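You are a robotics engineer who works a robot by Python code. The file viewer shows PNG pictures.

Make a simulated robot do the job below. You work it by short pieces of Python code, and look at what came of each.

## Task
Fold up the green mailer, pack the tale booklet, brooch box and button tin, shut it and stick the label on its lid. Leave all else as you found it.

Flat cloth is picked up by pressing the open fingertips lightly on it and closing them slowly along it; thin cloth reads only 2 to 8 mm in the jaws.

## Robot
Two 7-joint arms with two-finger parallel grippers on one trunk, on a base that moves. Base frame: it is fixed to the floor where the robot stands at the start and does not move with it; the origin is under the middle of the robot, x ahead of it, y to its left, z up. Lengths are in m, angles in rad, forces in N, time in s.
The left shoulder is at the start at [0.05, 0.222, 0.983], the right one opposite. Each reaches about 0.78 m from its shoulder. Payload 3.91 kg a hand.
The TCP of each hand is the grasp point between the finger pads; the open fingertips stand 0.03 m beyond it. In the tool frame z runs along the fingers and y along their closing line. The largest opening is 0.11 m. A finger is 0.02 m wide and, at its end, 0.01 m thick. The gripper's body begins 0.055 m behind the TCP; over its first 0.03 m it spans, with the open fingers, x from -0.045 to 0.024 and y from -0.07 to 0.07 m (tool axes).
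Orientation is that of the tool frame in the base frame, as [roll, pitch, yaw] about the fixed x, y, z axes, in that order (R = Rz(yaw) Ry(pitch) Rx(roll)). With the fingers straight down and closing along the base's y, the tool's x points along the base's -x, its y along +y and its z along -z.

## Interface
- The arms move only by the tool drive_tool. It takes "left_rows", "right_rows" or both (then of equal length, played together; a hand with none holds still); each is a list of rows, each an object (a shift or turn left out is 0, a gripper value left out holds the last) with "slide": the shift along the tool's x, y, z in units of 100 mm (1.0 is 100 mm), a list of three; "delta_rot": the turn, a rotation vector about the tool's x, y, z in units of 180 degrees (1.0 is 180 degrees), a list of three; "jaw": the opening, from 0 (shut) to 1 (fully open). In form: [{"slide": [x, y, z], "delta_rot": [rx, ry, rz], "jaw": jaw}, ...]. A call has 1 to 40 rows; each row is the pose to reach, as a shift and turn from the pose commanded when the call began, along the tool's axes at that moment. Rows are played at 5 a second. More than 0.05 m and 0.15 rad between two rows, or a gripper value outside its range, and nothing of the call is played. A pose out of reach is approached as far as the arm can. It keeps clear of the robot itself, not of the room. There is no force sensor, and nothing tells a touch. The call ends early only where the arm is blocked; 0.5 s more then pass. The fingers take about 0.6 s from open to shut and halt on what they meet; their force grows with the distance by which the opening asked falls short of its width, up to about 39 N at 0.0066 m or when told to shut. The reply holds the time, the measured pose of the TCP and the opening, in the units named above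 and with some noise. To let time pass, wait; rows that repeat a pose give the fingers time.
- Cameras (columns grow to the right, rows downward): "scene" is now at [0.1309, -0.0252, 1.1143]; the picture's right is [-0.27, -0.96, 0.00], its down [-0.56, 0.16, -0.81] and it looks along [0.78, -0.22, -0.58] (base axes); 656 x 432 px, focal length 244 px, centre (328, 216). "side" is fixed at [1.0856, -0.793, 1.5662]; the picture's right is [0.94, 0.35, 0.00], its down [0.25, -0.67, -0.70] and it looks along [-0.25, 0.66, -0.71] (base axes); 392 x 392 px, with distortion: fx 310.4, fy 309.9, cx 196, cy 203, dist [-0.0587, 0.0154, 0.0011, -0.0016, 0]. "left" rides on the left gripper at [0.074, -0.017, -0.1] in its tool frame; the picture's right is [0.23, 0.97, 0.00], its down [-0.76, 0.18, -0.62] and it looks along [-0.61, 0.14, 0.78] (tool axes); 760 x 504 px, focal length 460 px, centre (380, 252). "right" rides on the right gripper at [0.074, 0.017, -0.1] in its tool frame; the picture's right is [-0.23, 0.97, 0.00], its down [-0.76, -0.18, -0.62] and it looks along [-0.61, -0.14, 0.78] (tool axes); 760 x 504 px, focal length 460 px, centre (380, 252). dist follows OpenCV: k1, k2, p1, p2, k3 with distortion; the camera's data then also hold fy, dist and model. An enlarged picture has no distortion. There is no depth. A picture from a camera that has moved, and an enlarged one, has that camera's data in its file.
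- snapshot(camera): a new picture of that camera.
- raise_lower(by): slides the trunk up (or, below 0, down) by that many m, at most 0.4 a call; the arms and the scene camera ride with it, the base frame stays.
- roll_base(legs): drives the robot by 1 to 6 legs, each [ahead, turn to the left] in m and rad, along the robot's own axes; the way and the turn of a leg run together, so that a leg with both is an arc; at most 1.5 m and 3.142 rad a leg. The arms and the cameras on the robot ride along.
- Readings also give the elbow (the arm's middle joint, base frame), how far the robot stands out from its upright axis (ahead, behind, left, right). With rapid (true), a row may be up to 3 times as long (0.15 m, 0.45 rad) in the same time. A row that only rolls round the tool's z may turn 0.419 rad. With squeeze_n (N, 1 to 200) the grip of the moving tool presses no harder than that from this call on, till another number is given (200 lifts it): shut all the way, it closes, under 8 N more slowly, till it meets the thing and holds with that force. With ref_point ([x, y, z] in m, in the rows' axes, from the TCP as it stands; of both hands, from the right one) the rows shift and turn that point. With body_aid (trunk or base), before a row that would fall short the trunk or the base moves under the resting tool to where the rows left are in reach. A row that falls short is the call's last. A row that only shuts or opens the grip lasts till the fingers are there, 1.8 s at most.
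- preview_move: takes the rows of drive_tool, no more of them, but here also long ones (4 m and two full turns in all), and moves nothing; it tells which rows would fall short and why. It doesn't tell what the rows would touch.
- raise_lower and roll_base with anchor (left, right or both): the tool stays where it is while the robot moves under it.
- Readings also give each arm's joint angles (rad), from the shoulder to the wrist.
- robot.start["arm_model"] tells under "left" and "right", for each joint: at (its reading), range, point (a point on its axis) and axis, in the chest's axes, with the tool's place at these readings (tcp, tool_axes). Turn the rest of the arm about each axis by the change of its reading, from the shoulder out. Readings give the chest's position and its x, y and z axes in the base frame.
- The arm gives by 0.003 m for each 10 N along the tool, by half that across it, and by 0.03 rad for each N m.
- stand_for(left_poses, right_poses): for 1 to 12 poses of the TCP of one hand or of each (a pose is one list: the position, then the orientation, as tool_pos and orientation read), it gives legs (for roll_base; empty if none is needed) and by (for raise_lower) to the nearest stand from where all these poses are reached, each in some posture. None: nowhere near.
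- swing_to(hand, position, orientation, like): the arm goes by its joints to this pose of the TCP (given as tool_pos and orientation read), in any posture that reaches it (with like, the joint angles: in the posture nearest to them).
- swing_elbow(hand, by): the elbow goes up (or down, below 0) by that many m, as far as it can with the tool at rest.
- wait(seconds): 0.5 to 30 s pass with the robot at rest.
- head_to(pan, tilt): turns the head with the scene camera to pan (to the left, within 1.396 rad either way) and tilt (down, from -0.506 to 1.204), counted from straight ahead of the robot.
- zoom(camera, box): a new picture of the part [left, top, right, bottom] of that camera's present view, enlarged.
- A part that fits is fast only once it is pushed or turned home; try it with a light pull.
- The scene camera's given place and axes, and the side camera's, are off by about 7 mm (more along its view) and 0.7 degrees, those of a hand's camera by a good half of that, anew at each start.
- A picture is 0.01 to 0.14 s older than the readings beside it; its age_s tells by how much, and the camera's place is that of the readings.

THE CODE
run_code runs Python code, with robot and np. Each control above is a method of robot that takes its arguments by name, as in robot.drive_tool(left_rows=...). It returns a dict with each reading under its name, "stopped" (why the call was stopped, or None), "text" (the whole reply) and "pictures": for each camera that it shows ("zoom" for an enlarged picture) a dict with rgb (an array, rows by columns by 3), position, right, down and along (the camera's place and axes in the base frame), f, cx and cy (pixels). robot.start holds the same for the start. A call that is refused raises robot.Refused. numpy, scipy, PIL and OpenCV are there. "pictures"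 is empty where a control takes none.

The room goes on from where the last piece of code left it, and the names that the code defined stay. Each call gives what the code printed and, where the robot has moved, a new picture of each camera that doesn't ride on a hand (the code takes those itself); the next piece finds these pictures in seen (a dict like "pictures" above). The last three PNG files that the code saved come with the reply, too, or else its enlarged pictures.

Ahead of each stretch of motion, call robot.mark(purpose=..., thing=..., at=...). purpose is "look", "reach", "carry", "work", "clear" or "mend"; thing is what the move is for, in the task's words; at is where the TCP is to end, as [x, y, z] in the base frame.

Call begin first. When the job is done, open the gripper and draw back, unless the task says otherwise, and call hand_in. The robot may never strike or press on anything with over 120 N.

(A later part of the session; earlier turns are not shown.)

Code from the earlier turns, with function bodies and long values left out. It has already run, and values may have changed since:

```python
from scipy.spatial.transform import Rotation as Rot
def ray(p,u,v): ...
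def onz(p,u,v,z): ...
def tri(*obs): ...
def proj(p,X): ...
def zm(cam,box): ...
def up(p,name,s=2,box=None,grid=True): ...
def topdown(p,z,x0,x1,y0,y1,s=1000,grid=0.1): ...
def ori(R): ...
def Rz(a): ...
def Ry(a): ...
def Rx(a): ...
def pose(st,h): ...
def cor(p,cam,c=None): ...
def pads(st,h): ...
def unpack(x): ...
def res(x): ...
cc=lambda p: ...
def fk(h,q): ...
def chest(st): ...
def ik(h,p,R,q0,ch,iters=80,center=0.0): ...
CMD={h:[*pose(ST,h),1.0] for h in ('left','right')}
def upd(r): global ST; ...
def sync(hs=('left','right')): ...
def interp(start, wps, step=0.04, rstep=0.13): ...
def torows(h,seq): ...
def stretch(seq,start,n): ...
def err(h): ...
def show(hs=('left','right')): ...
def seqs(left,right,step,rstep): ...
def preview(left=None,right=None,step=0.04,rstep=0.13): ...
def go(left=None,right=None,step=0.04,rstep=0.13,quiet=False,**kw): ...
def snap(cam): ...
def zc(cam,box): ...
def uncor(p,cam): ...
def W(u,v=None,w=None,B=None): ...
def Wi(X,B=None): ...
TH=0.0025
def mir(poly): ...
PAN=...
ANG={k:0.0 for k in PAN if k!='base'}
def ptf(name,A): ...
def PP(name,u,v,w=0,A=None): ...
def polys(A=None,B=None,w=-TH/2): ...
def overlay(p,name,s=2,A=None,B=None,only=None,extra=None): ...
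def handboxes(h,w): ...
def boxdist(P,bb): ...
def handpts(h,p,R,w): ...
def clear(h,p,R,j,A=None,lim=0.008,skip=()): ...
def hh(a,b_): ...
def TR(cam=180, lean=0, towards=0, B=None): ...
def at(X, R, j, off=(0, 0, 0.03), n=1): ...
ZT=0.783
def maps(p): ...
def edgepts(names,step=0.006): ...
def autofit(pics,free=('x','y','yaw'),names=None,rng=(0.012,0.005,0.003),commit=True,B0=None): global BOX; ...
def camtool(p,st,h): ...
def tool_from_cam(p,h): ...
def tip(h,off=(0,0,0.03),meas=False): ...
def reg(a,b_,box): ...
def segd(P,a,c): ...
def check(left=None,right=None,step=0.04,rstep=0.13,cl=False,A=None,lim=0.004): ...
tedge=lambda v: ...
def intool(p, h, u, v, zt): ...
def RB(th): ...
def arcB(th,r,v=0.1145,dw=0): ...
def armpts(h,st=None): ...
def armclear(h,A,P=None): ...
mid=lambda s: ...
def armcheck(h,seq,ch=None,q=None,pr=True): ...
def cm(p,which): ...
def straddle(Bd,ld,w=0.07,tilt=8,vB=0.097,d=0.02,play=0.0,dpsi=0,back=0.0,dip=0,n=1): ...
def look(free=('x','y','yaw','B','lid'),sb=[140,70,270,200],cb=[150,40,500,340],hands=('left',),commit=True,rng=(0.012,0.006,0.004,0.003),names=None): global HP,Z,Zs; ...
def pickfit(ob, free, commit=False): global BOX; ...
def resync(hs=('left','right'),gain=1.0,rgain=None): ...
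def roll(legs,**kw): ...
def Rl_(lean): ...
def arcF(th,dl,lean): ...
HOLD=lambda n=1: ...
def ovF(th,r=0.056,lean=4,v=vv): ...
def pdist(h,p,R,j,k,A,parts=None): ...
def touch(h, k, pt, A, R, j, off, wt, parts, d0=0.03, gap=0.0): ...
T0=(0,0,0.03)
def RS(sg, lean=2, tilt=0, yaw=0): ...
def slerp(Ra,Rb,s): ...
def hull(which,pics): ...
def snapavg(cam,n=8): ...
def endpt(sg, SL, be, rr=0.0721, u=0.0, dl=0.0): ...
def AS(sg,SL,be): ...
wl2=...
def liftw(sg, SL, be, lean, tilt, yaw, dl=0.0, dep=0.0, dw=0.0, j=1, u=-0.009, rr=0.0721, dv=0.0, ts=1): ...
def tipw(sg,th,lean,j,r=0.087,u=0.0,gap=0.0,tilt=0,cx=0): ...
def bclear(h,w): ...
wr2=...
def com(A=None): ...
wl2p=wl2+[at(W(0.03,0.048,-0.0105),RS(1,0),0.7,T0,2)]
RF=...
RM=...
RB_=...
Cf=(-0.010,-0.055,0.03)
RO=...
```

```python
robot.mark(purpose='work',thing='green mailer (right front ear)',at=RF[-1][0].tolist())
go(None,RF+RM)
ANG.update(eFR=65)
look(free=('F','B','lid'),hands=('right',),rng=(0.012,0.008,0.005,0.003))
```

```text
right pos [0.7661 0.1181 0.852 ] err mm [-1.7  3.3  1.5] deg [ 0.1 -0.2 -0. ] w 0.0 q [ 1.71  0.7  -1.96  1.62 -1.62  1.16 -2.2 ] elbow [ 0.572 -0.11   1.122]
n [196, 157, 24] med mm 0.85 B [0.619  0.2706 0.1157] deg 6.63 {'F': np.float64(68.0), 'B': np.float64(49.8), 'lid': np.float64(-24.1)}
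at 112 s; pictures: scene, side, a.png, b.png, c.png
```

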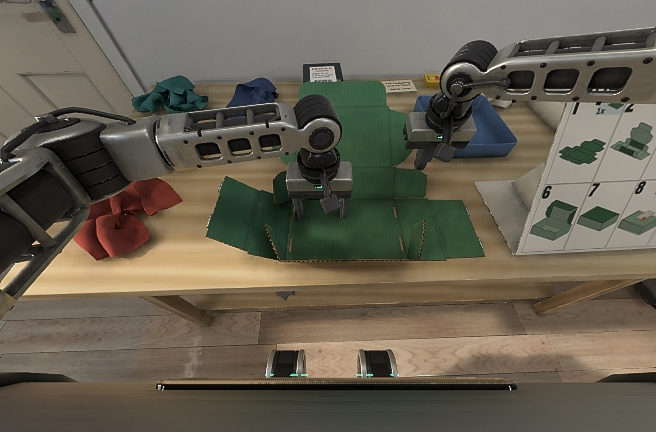

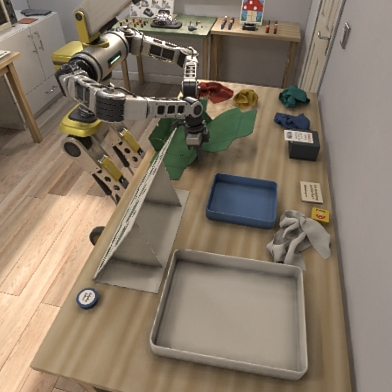

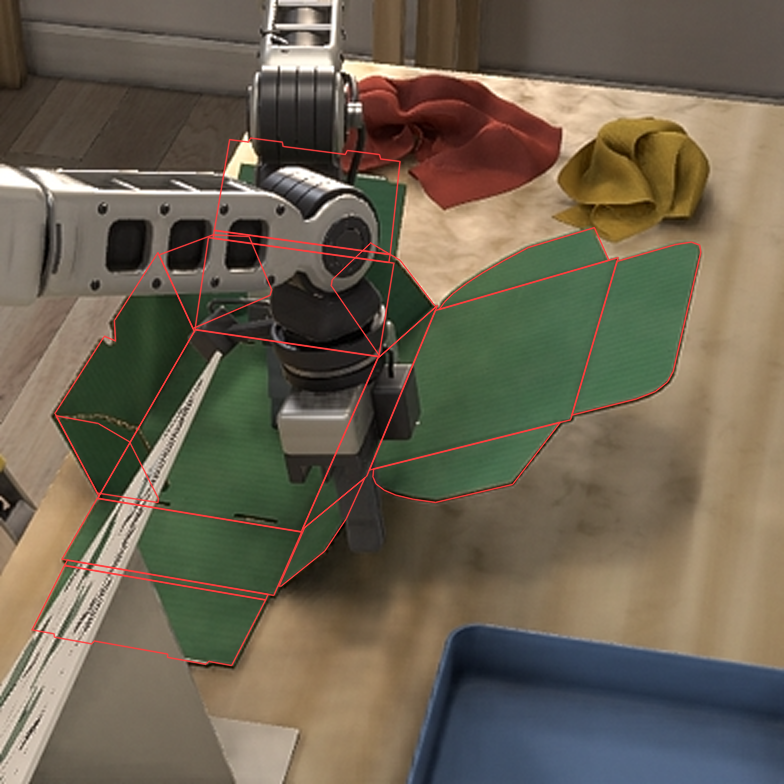

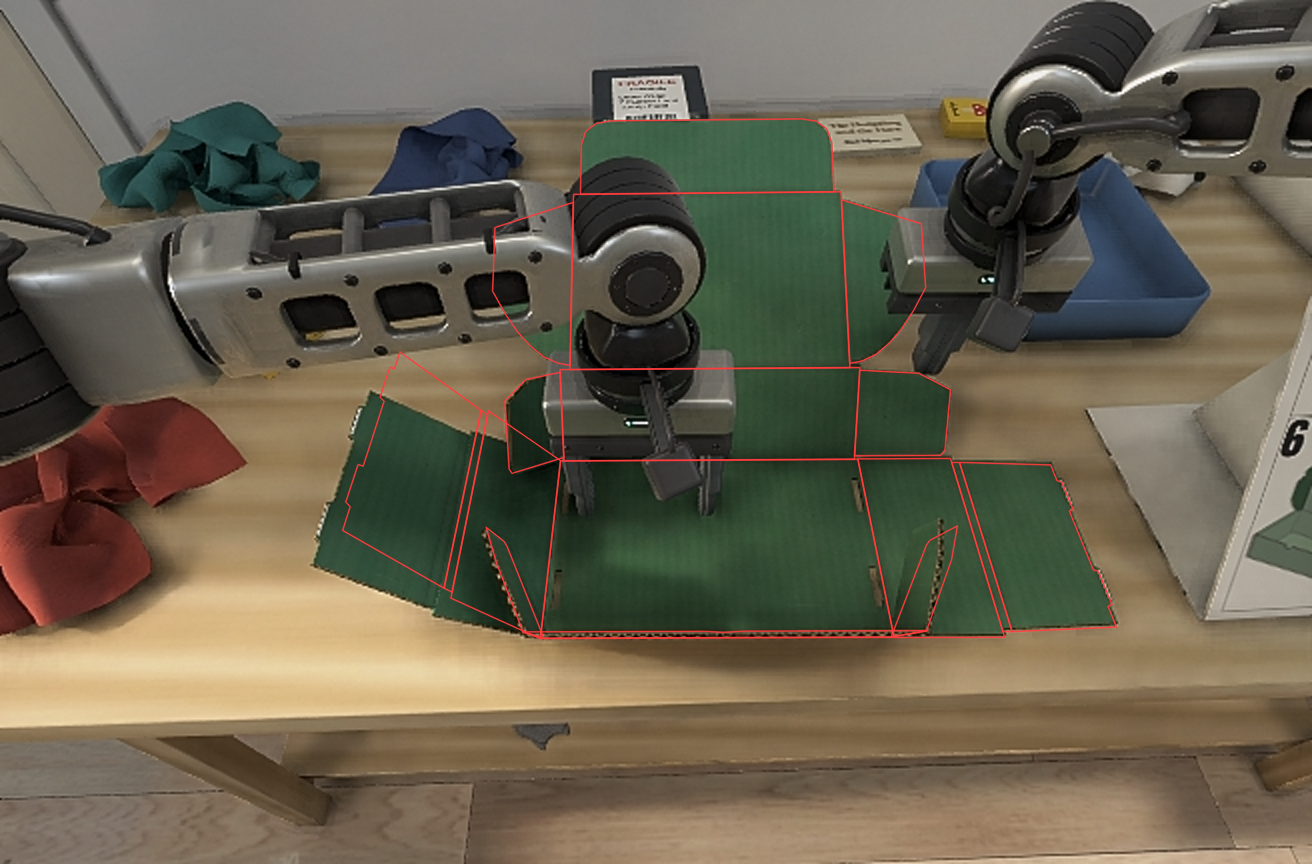

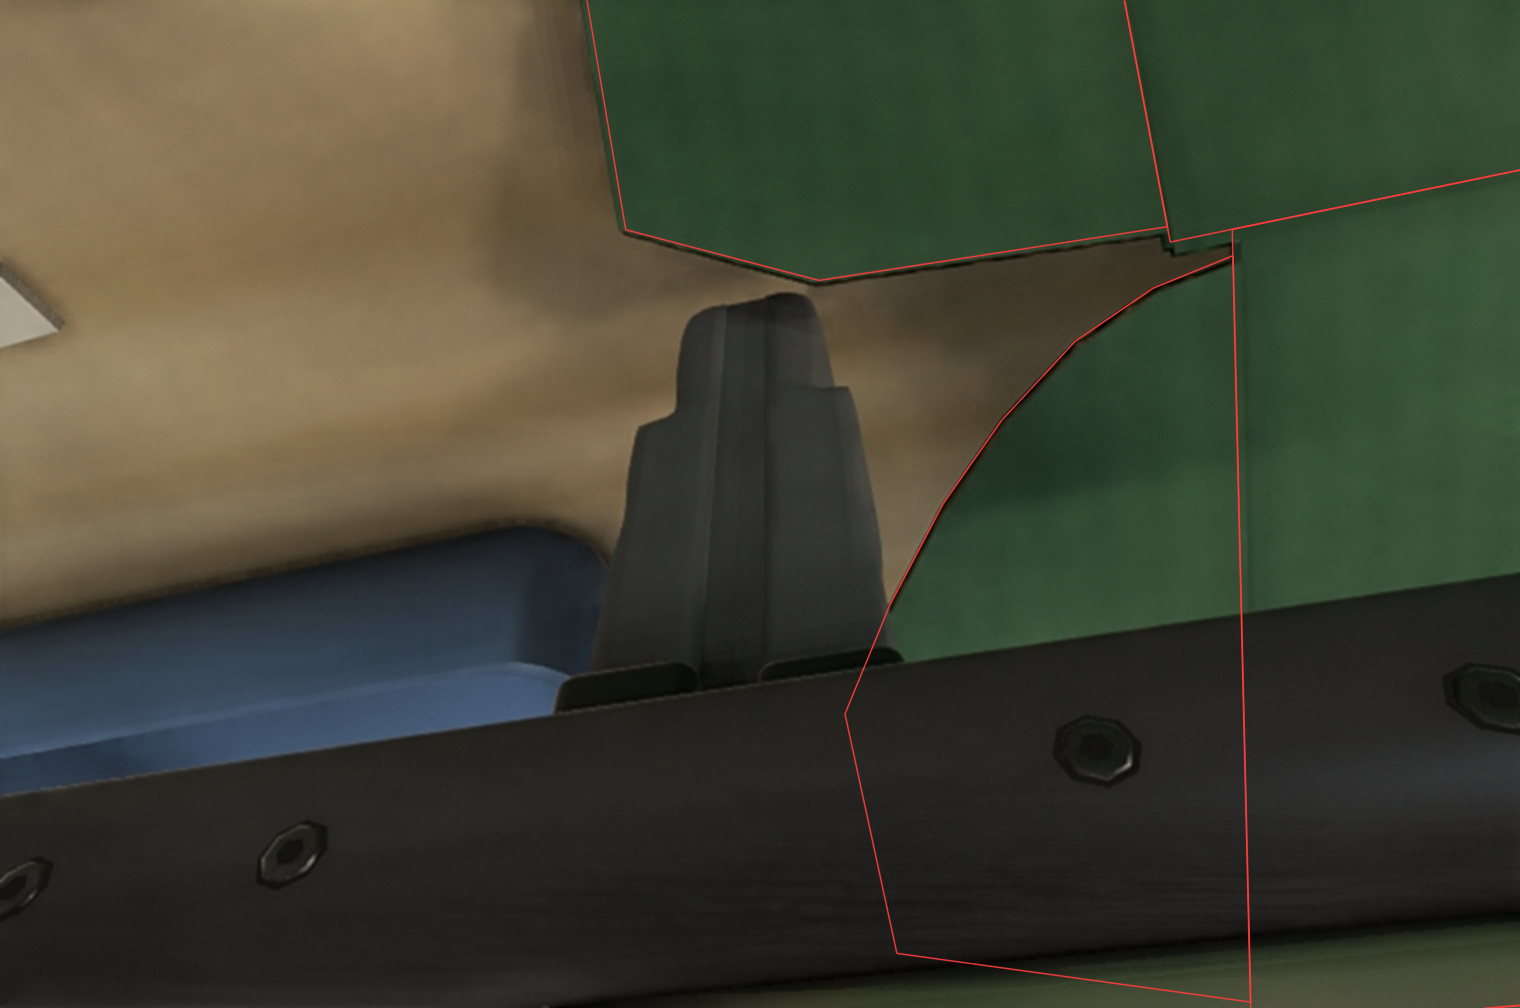

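```python
robot.mark(purpose='work',thing='green mailer (right back ear)',at=RB_[-1][0].tolist())
go(None,RB_+RO[:2],quiet=True)
robot.mark(purpose='reach',thing='green mailer (right side flap)',at=RO[-1][0].tolist())
go(None,RO[2:])
ANG.update(eBR=68,eFR=72,F=66,B=56,**AS(1,35,3))
look(free=('B','lid','SL'),hands=('right',),rng=(0.015,0.008,0.005,0.003))
```

```text
right pos [0.6424 0.0525 0.8345] err mm [-1.  -0.4  0.9] deg [ 0.  -0.1 -0.1] w 0.1102 q [ 1.75  1.06 -2.04  2.05 -1.61  1.22 -2.22] elbow [ 0.502 -0.189  1.114]
n [185, 170, 40] med mm 0.97 B [0.619  0.2706 0.1157] deg 6.63 {'B': np.float64(56.4), 'lid': np.float64(-24.1), 'SL': np.float64(32.4)}
at 116 s; pictures: scene, side, a.png, b.png, c.png
```

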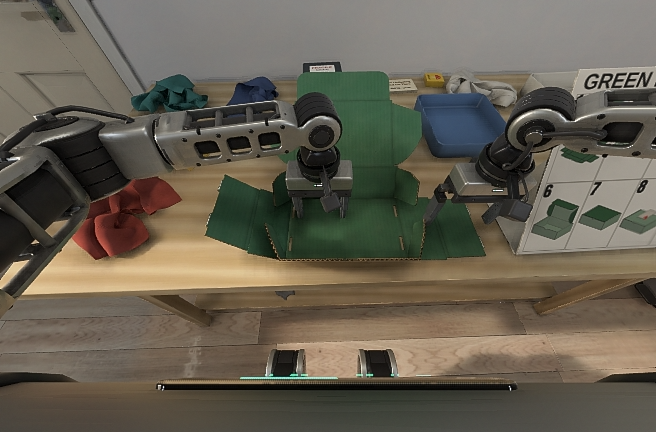

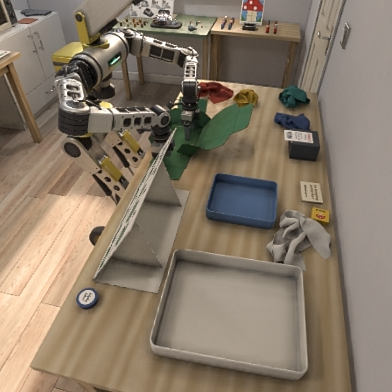

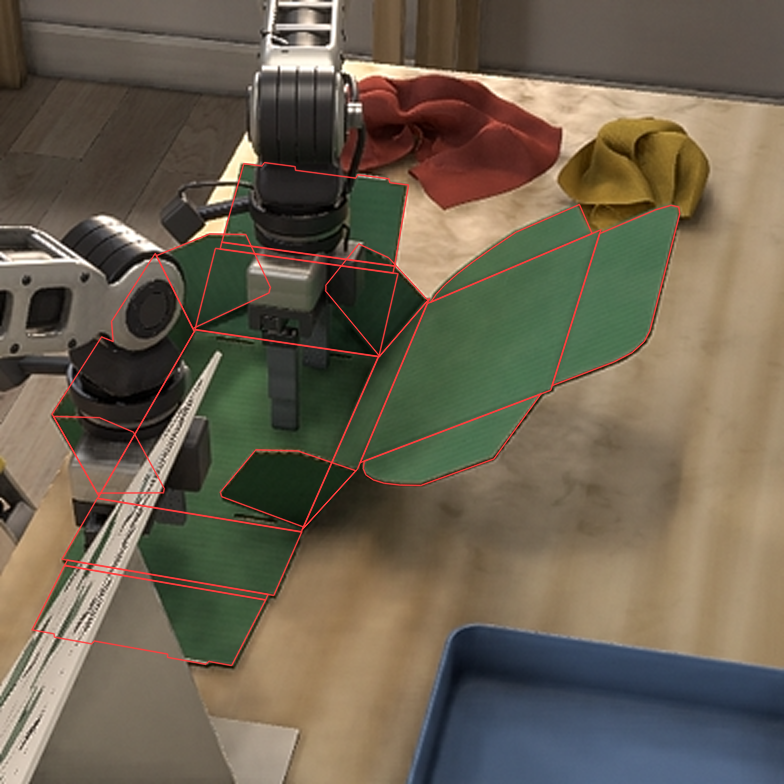

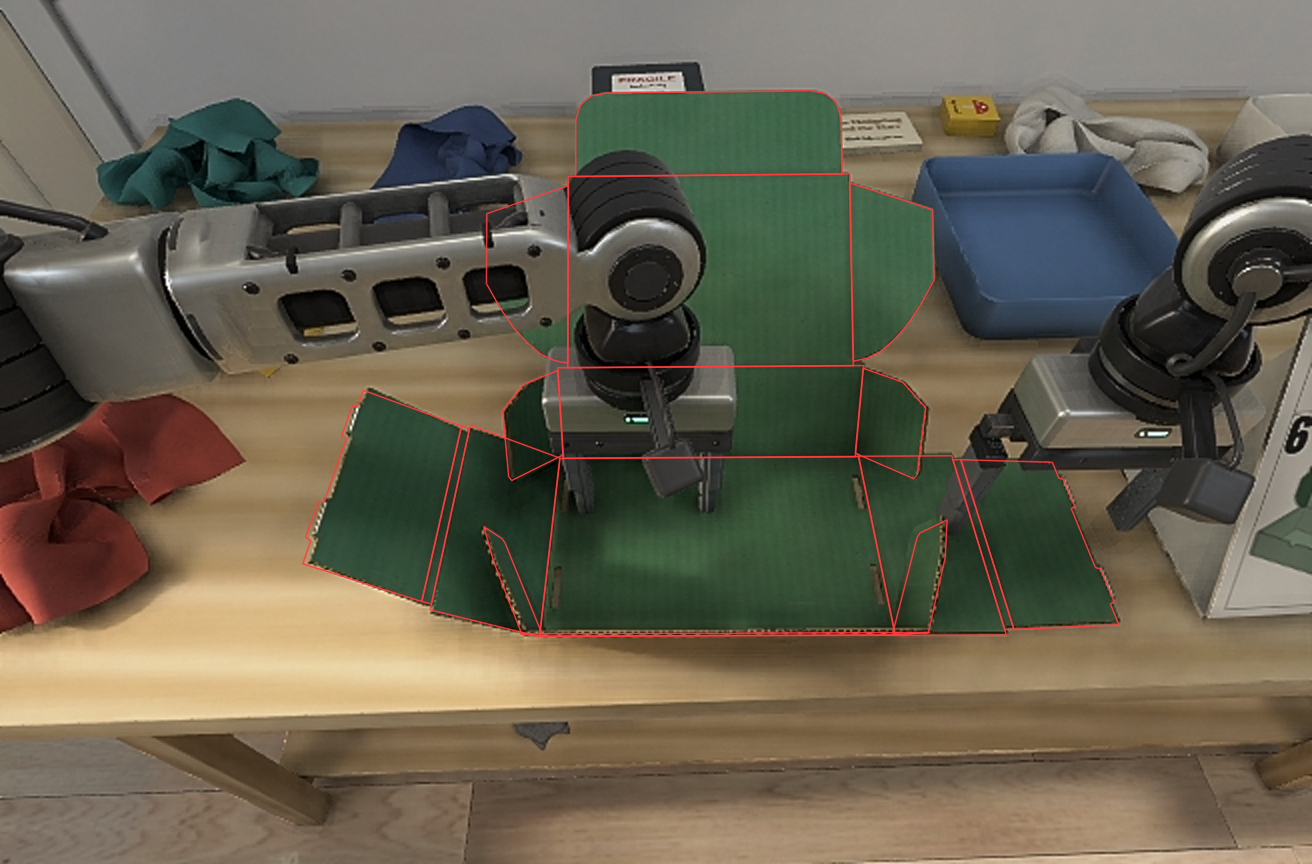

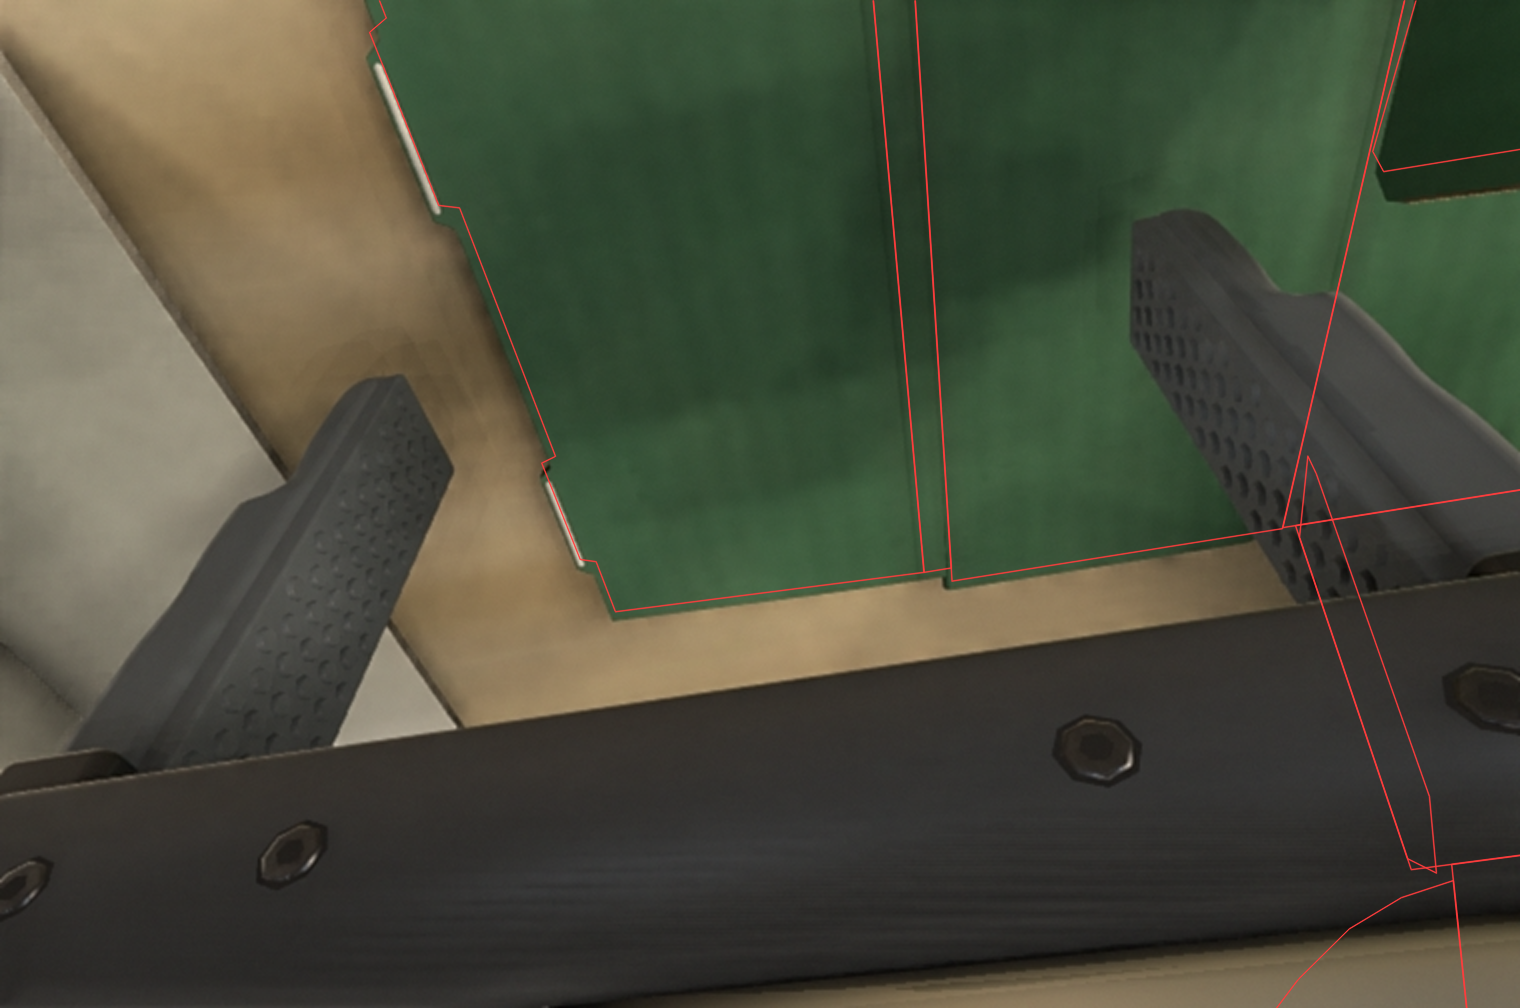

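```python
Rp=HP['right'];t,Rm=tool_from_cam(uncor(Rp) if False else robot.snapshot(camera='right')['pictures']['right'],'right')
print('meas-cmd mm',((t-CMD['right'][0])*1000).round(2),np.degrees(Rot.from_matrix(Rm@CMD['right'][1].T).as_rotvec()).round(2))
for q in [(456,231),(500,340),(550,462),(591,570),(613,619),(945,588)]: print(Wi(onz(Rp,q[0]/2,q[1]/2,ZT)).round(4))
P_=np.array([t+Rm@np.array([x,-0.055,0.03]) for x in (0.01,-0.01)]);print(Wi(P_).round(4),proj(Rp,P_)*2)
for q,p_ in zip([(402,374),(454,469)],P_): print(Wi(onz(Rp,q[0]/2,q[1]/2,p_[2])).round(4))
print(tip('right',Cf))
```

```text
meas-cmd mm [-0.09  1.31 -0.37] [ 0.   -0.05  0.06]
[-0.0218 -0.2641  0.    ]
[-0.0016 -0.2639  0.    ]
[ 0.0254 -0.2636  0.    ]
[ 0.0542 -0.2638  0.    ]
[ 0.0694 -0.2632  0.    ]
[ 0.076  -0.1893  0.    ]
[[-0.0078 -0.2717  0.0176]
 [ 0.0122 -0.2707  0.0176]] [[418.7825 366.9557]
 [471.5328 466.9019]]
[-0.0071 -0.2748  0.0176]
[ 0.012  -0.2737  0.0176]
[ 0.012 -0.272  0.018]
at 116 s; pictures: none, as the robot has not moved
```

```python
stR1=[((0,0,2.8,0,3,-0.005,0,-0.0012),0.013),((0,0,2.8,0,3,0.002,0,-0.0012),0.013),((0,0,2.8,0,3,0.0045,0,-0.001),0.013),((0,5,2.5,0,3,0.0045,0,-0.0005),0.013),((0,12,2,7,3,0.0045,0,0),0.013),((0,18,3,14,3,0.0045,0,0),0.013),((0,25,5,21,1.5,0.0045,0,0),0.013),((0,31,10,24,-1,0.0042,0,0),0.013),((0,35,17,24,-1,0.0035,0.001,0),0.013),((1,37,23,24,-1,0.002,0.007,0),0.015)]
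wr=[liftw(-1,*s,u=u,ts=-1) for s,u in stR1];wr[0]=wr[0][:3]+(2,)
for (s,u),w in zip(stR1,wr): print(s[:4],bclear('right',w),clear('right',*w[:3],A=AS(-1,*s[:2]),lim=0.004))
check(None,wr,rstep=0.148)
```

```text
(0, 0, 2.8, 0) (0.028, 'rail') [('SR', 'tip+', 1.7), ('IR', 'tip-', 3.9)]
(0, 0, 2.8, 0) (0.035, 'rail') [('eFR', 'fin+', 3.1), ('SR', 'tip+', 1.7), ('IR', 'tip-', -3.0)]
(0, 0, 2.8, 0) (0.037, 'rail') [('eFR', 'fin+', 1.9), ('SR', 'tip+', 1.9), ('IR', 'tip-', -3.7)]
(0, 5, 2.5, 0) (0.038, 'rail') [('eFR', 'fin+', 2.4), ('IR', 'tip-', -3.6)]
(0, 12, 2, 7) (0.04, 'rail') [('eFR', 'tip+', 2.9), ('eFR', 'fin+', 1.8), ('IR', 'tip-', -4.8)]
(0, 18, 3, 14) (0.04, 'rail') [('eFR', 'tip+', 1.1), ('eFR', 'fin+', 1.9), ('IR', 'tip-', -4.8)]
(0, 25, 5, 21) (0.041, 'rail') [('IR', 'tip-', -4.5)]
(0, 31, 10, 24) (0.039, 'rail') [('IR', 'tip-', -4.1)]
(0, 35, 17, 24) (0.031, 'rail') [('IR', 'tip-', -3.0)]
(1, 37, 23, 24) (0.025, 'rail') [('IR', 'tip-', -1.8), ('IR', 'fin-', 3.7)]
right ik err 0.0001 board: arm 0.049 hand 0.025  joint margin 0.15  things 0.483 q [ 1.74  1.39 -2.05  2.33 -1.95  0.78 -1.99] elbow [ 0.416 -0.24   1.096]
hand-hand (114.3, 'fin+')
11 rows: every row is in reach
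at 116 s; pictures: scene, side
```

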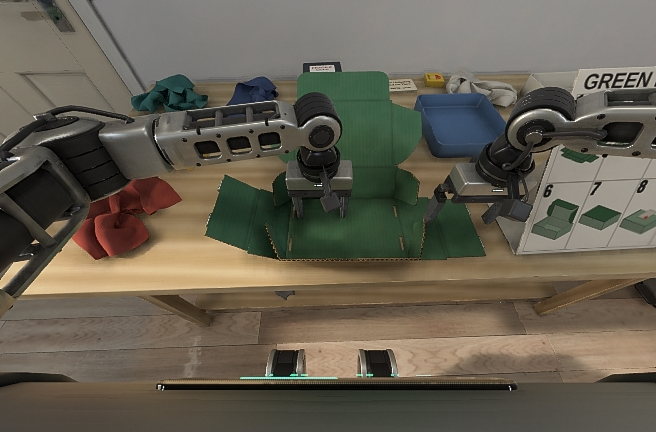

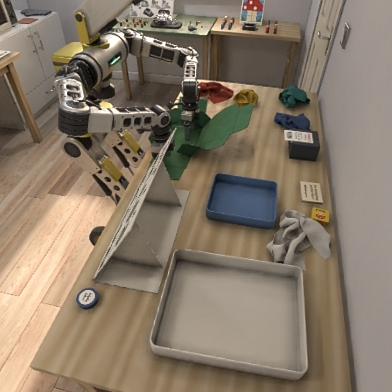

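```python
robot.mark(purpose='work',thing='green mailer (right side flap)',at=wr[-1][0].tolist())
go(None,wr,rstep=0.148);show(['left'])
ANG.update(AS(-1,1,37))
look(free=(),hands=('right',))
```

```text
right pos [0.6346 0.0691 0.8636] err mm [-2.4 -0.3  1.7] deg [-0.5 -0.1 -0.2] w 0.1102 q [ 1.73  1.4  -2.03  2.34 -1.95  0.8  -1.99] elbow [ 0.414 -0.24   1.094]
left pos [0.6442 0.3204 0.8117] err mm [ 1.  -1.4  9.2] deg [ 0.1 -0.5 -0. ] w 0.0772 q [ 1.28  0.32 -1.52  1.66  1.29 -1.56  1.34] elbow [0.53  0.586 1.012]
at 118 s; pictures: scene, side, a.png, b.png, c.png
```

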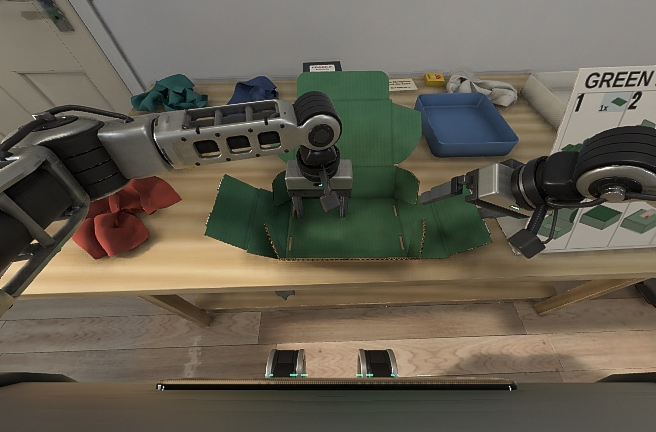

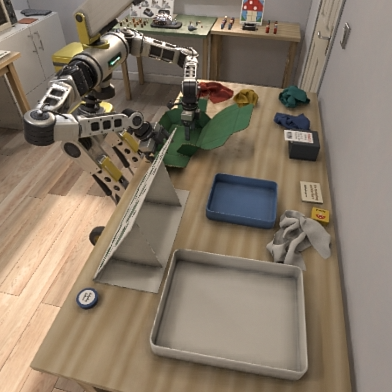

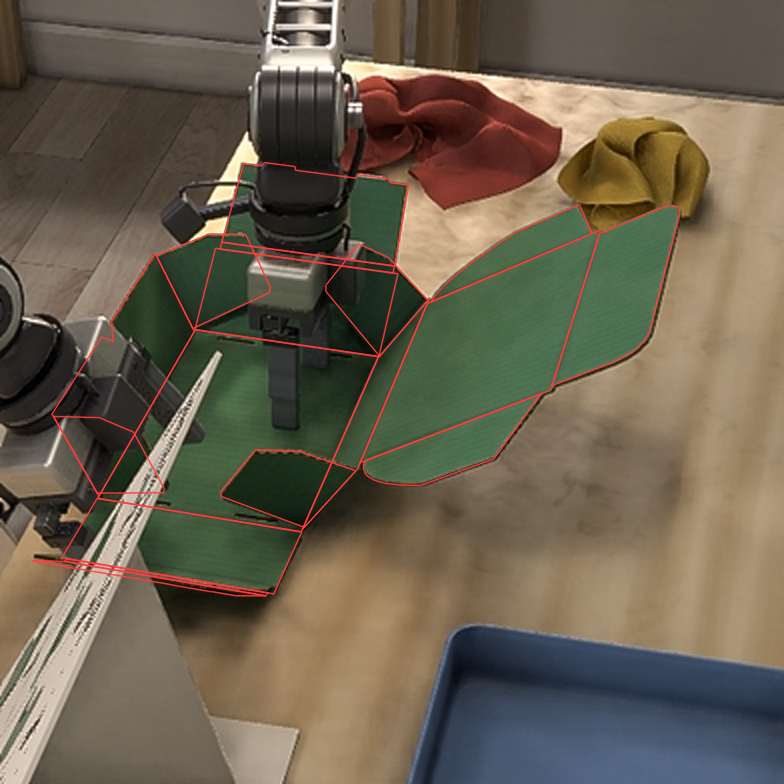

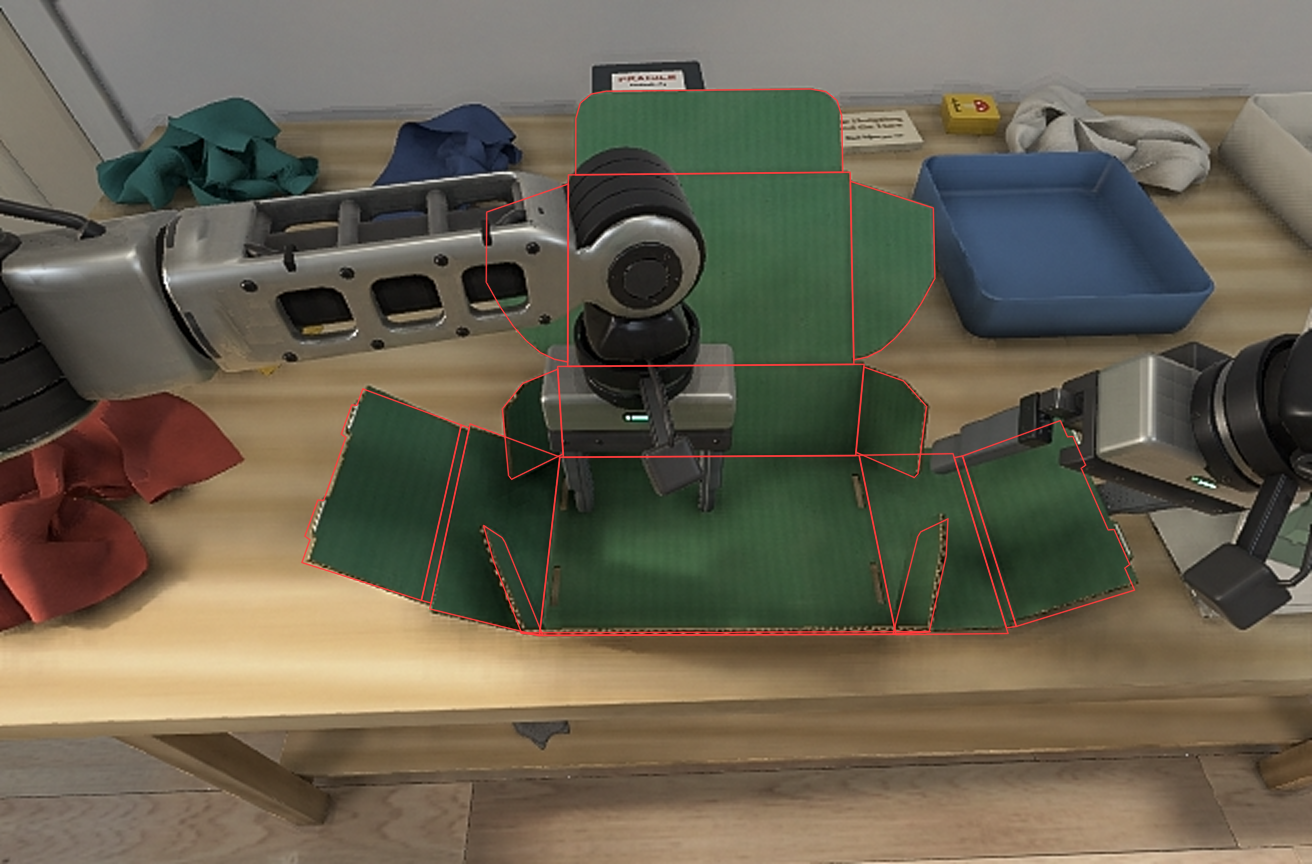

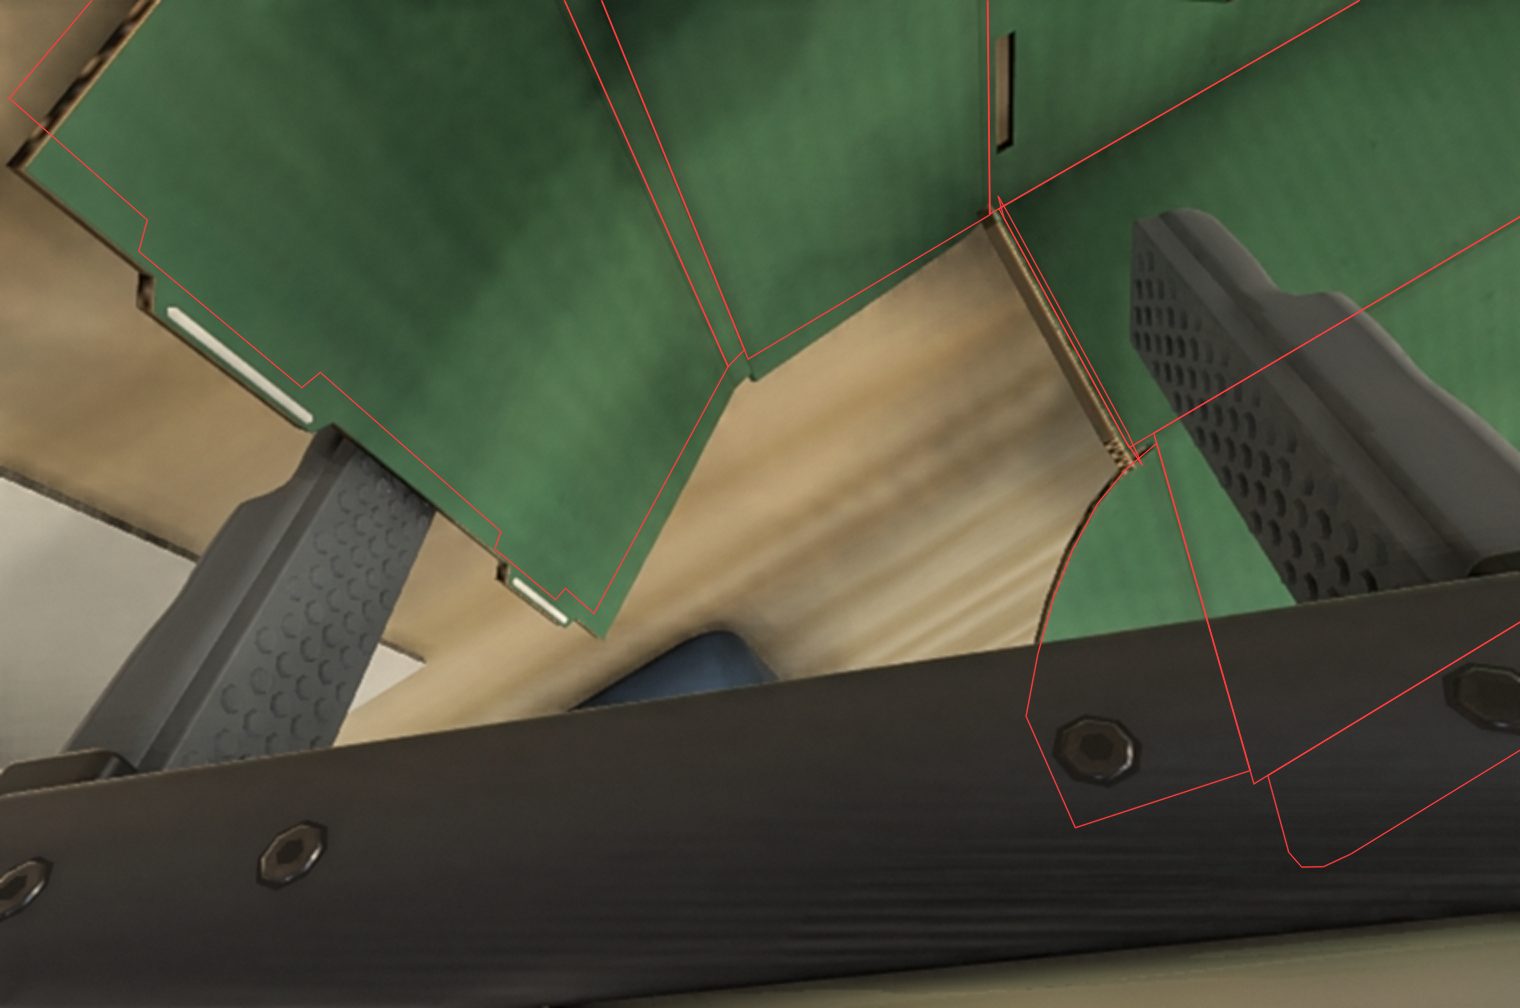

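```python
stR2=[((8,33,27,24,0,0,0.024,0),0.025),((15,28,32,21,0,0,0.043,0),0.031),((22,24,36,17,0,0,0.058,0),0.032)]
w2=[liftw(-1,*s,u=u,ts=-1) for s,u in stR2]
stR3=list(zip([(40,38,1),(52,39,1),(64,41,0.95),(77,44,0.85),(89,47,0.75),(99,50,0.7),(108,51,0.68),(110,51,0.68)],(15,12,10,8,7,6,6,6),(0.013,0.012,0.011,0.010,0.008,0.006,0.005,0.005)))
w3=[tipw(-1,*s,u=u,tilt=-ti,cx=0.010) for s,ti,u in stR3]
print([bclear('right',w) for w in w2+w3])
print(clear('left',*CMD['left'],A=AS(-1,107,26),lim=0.03,skip=('base',)))
check(None,w2+w3,rstep=0.148)
```

```text
[(0.023, 'rail'), (0.023, 'body'), (0.024, 'body'), (0.036, 'body'), (0.043, 'wrist'), (0.045, 'wrist'), (0.042, 'wrist'), (0.039, 'wrist'), (0.035, 'wrist'), (0.037, 'wrist'), (0.038, 'wrist')]
[('eBL', 'tip+', 29.8), ('eBL', 'fin+', 25.0), ('eBL', 'rail', 25.0), ('eBL', 'body', 28.8), ('SL', 'tip+', 17.4), ('SL', 'fin+', 19.3), ('IR', 'body', 25.2)]
right ik err 0.0000 board: arm 0.051 hand 0.023  joint margin 0.23  things 0.395 q [ 1.65  1.12 -1.88  2.08 -1.    0.62 -2.53] elbow [ 0.489 -0.201  1.097]
hand-hand (21.7, 'tip+')
11 rows: every row is in reach
at 118 s; pictures: scene, side
```

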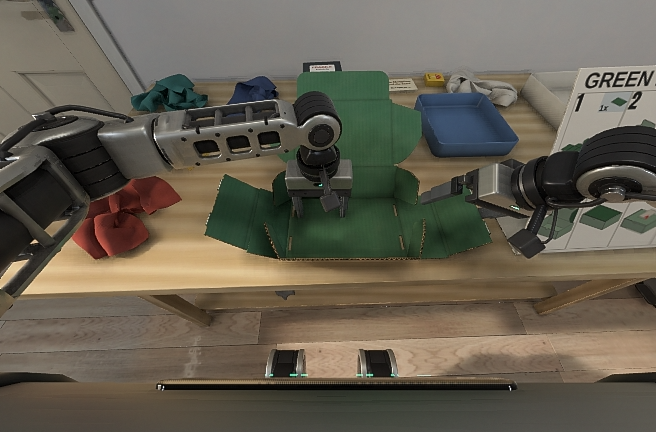

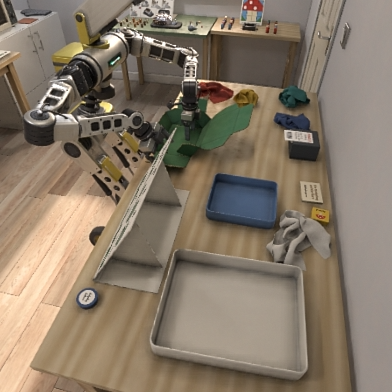

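```python
go(None,w2+w3[:5],rstep=0.148,quiet=True)
ANG.update(AS(-1,86,16));ANG.update(eFR=88,eBR=88,F=60,B=51)
look(free=('B','lid','F'),hands=('right',),rng=(0.015,0.008,0.005,0.003))
```

```text
n [170, 175, 54] med mm 1.16 B [0.619  0.2706 0.1157] deg 6.63 {'B': np.float64(52.0), 'lid': np.float64(-24.5), 'F': np.float64(70.0)}
at 120 s; pictures: scene, side, a.png, b.png, c.png
```

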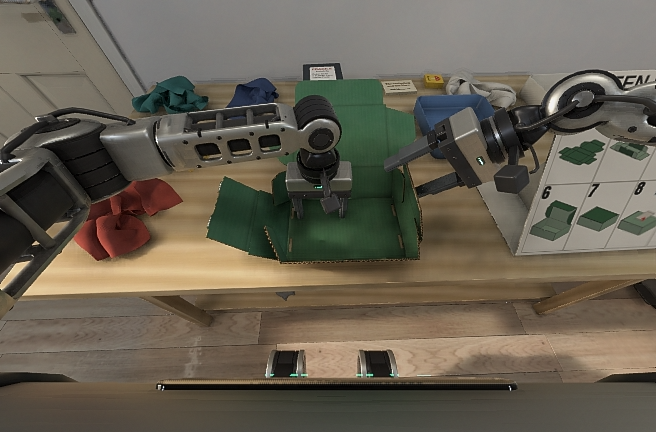

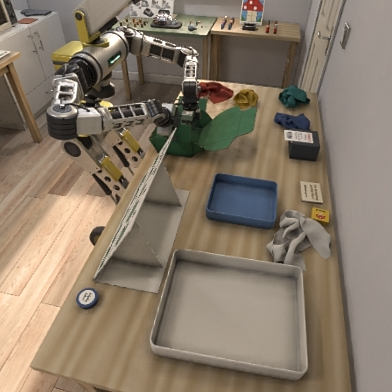

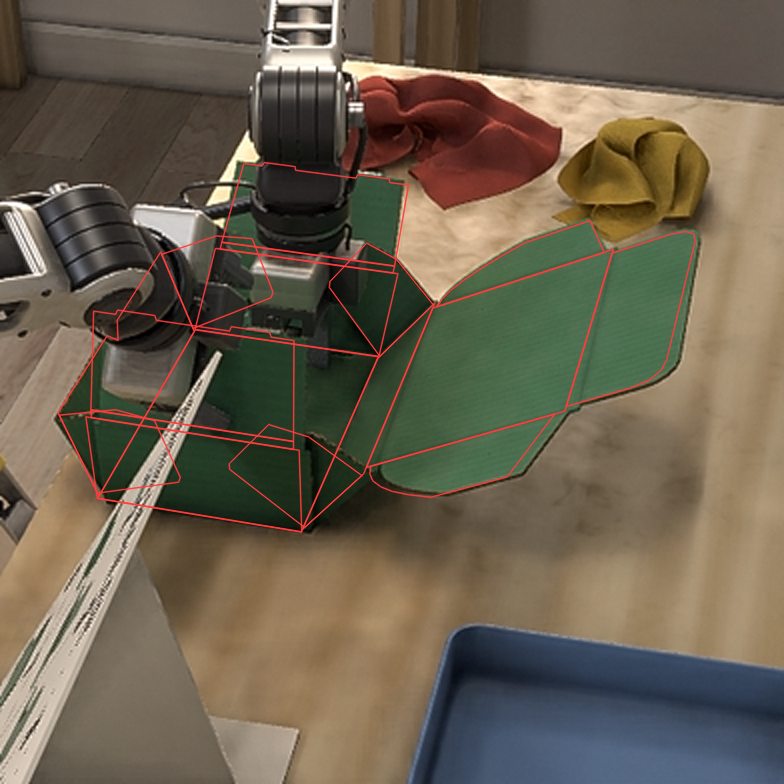

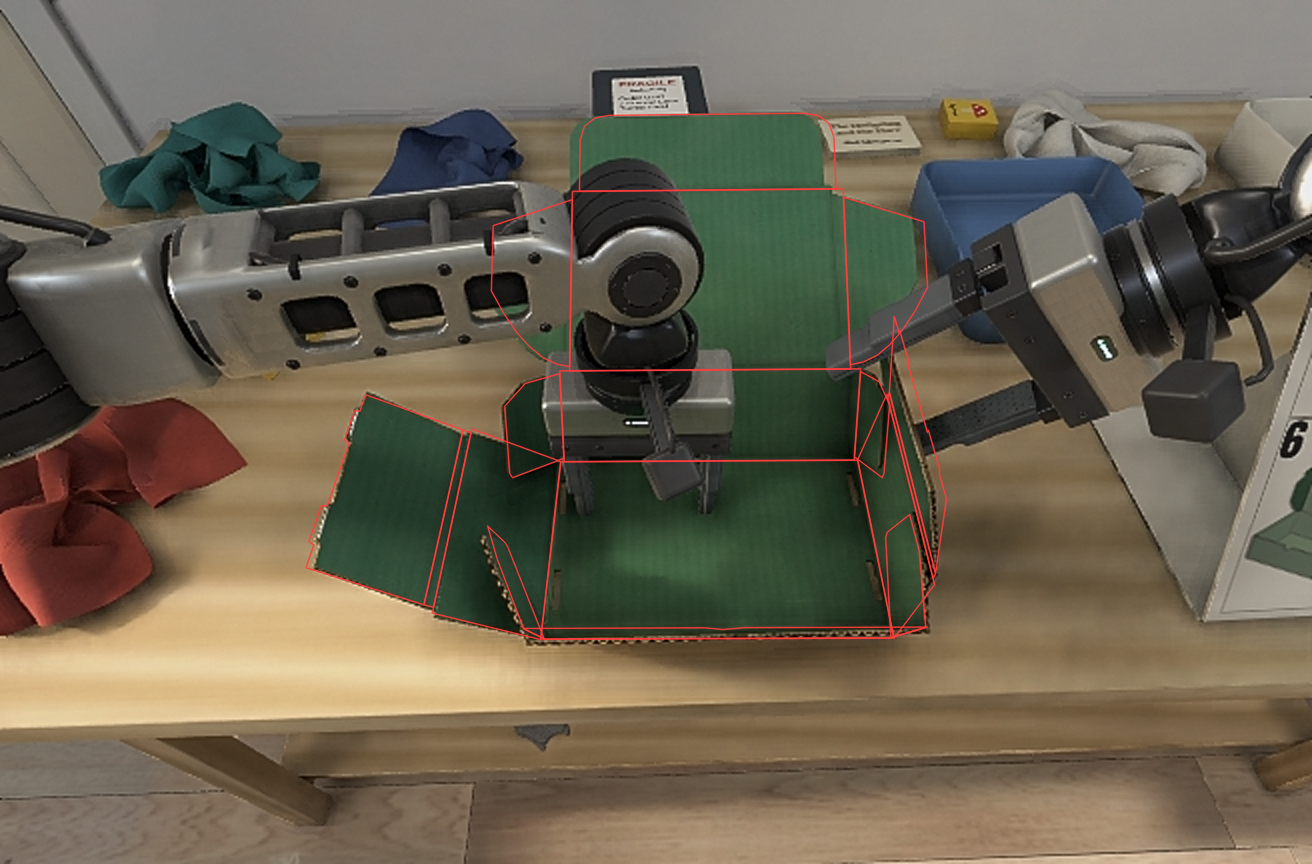

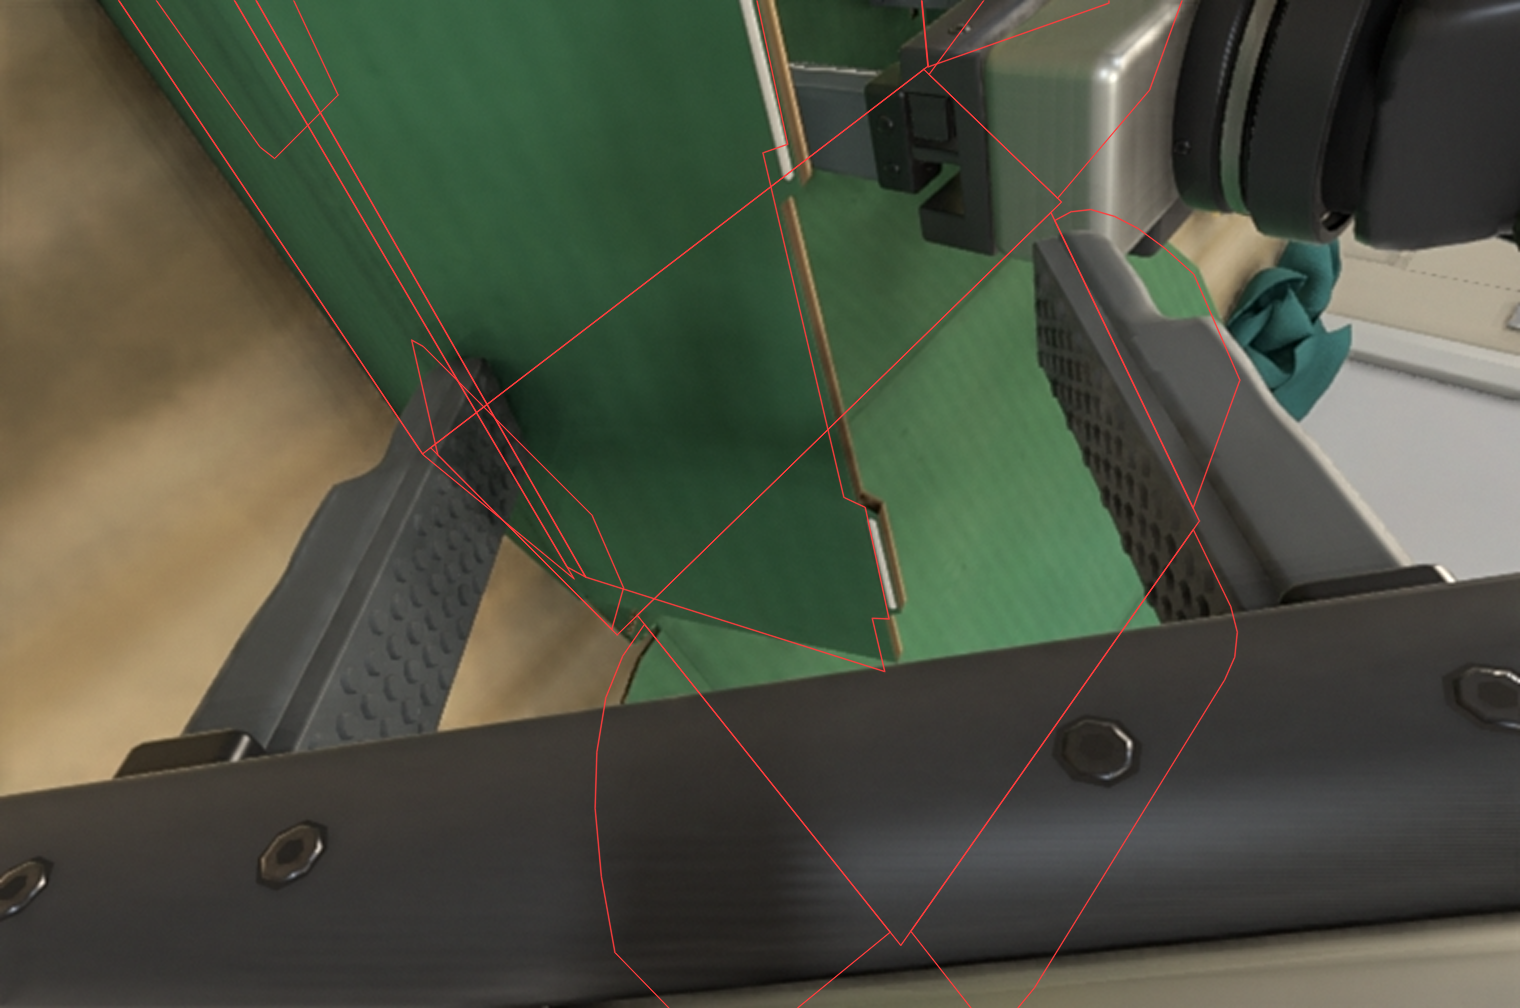

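```python
w4=[tipw(-1,*s,u=0.004,tilt=-6,cx=0.010) for s in [(94,48,0.72),(76,44,0.8),(58,40,0.85),(49,40,0.85)]]
go(None,w3[5:]+w4,rstep=0.148)
ANG.update(AS(-1,52,5));ANG.update(eFR=70,eBR=68,F=62,B=51)
look(free=('x','y','yaw','B','lid','F','SL','SR'),hands=('left','right'),rng=(0.015,0.008,0.005,0.003))
```

```text
right pos [0.6465 0.1139 0.9014] err mm [-1.4 -1.3  1.1] deg [-0.1  0.  -0.2] w 0.0938 q [ 1.76  1.24 -1.96  2.06 -1.09  0.82 -2.55] elbow [ 0.458 -0.22   1.108]
n [215, 253, 1, 49] med mm 0.62 B [0.6216 0.2695 0.145 ] deg 8.31 {'B': np.float64(50.4), 'lid': np.float64(-23.8), 'F': np.float64(64.2), 'SL': np.float64(34.3), 'SR': np.float64(52.8)}
at 122 s; pictures: scene, side, a.png, b.png, c.png
```

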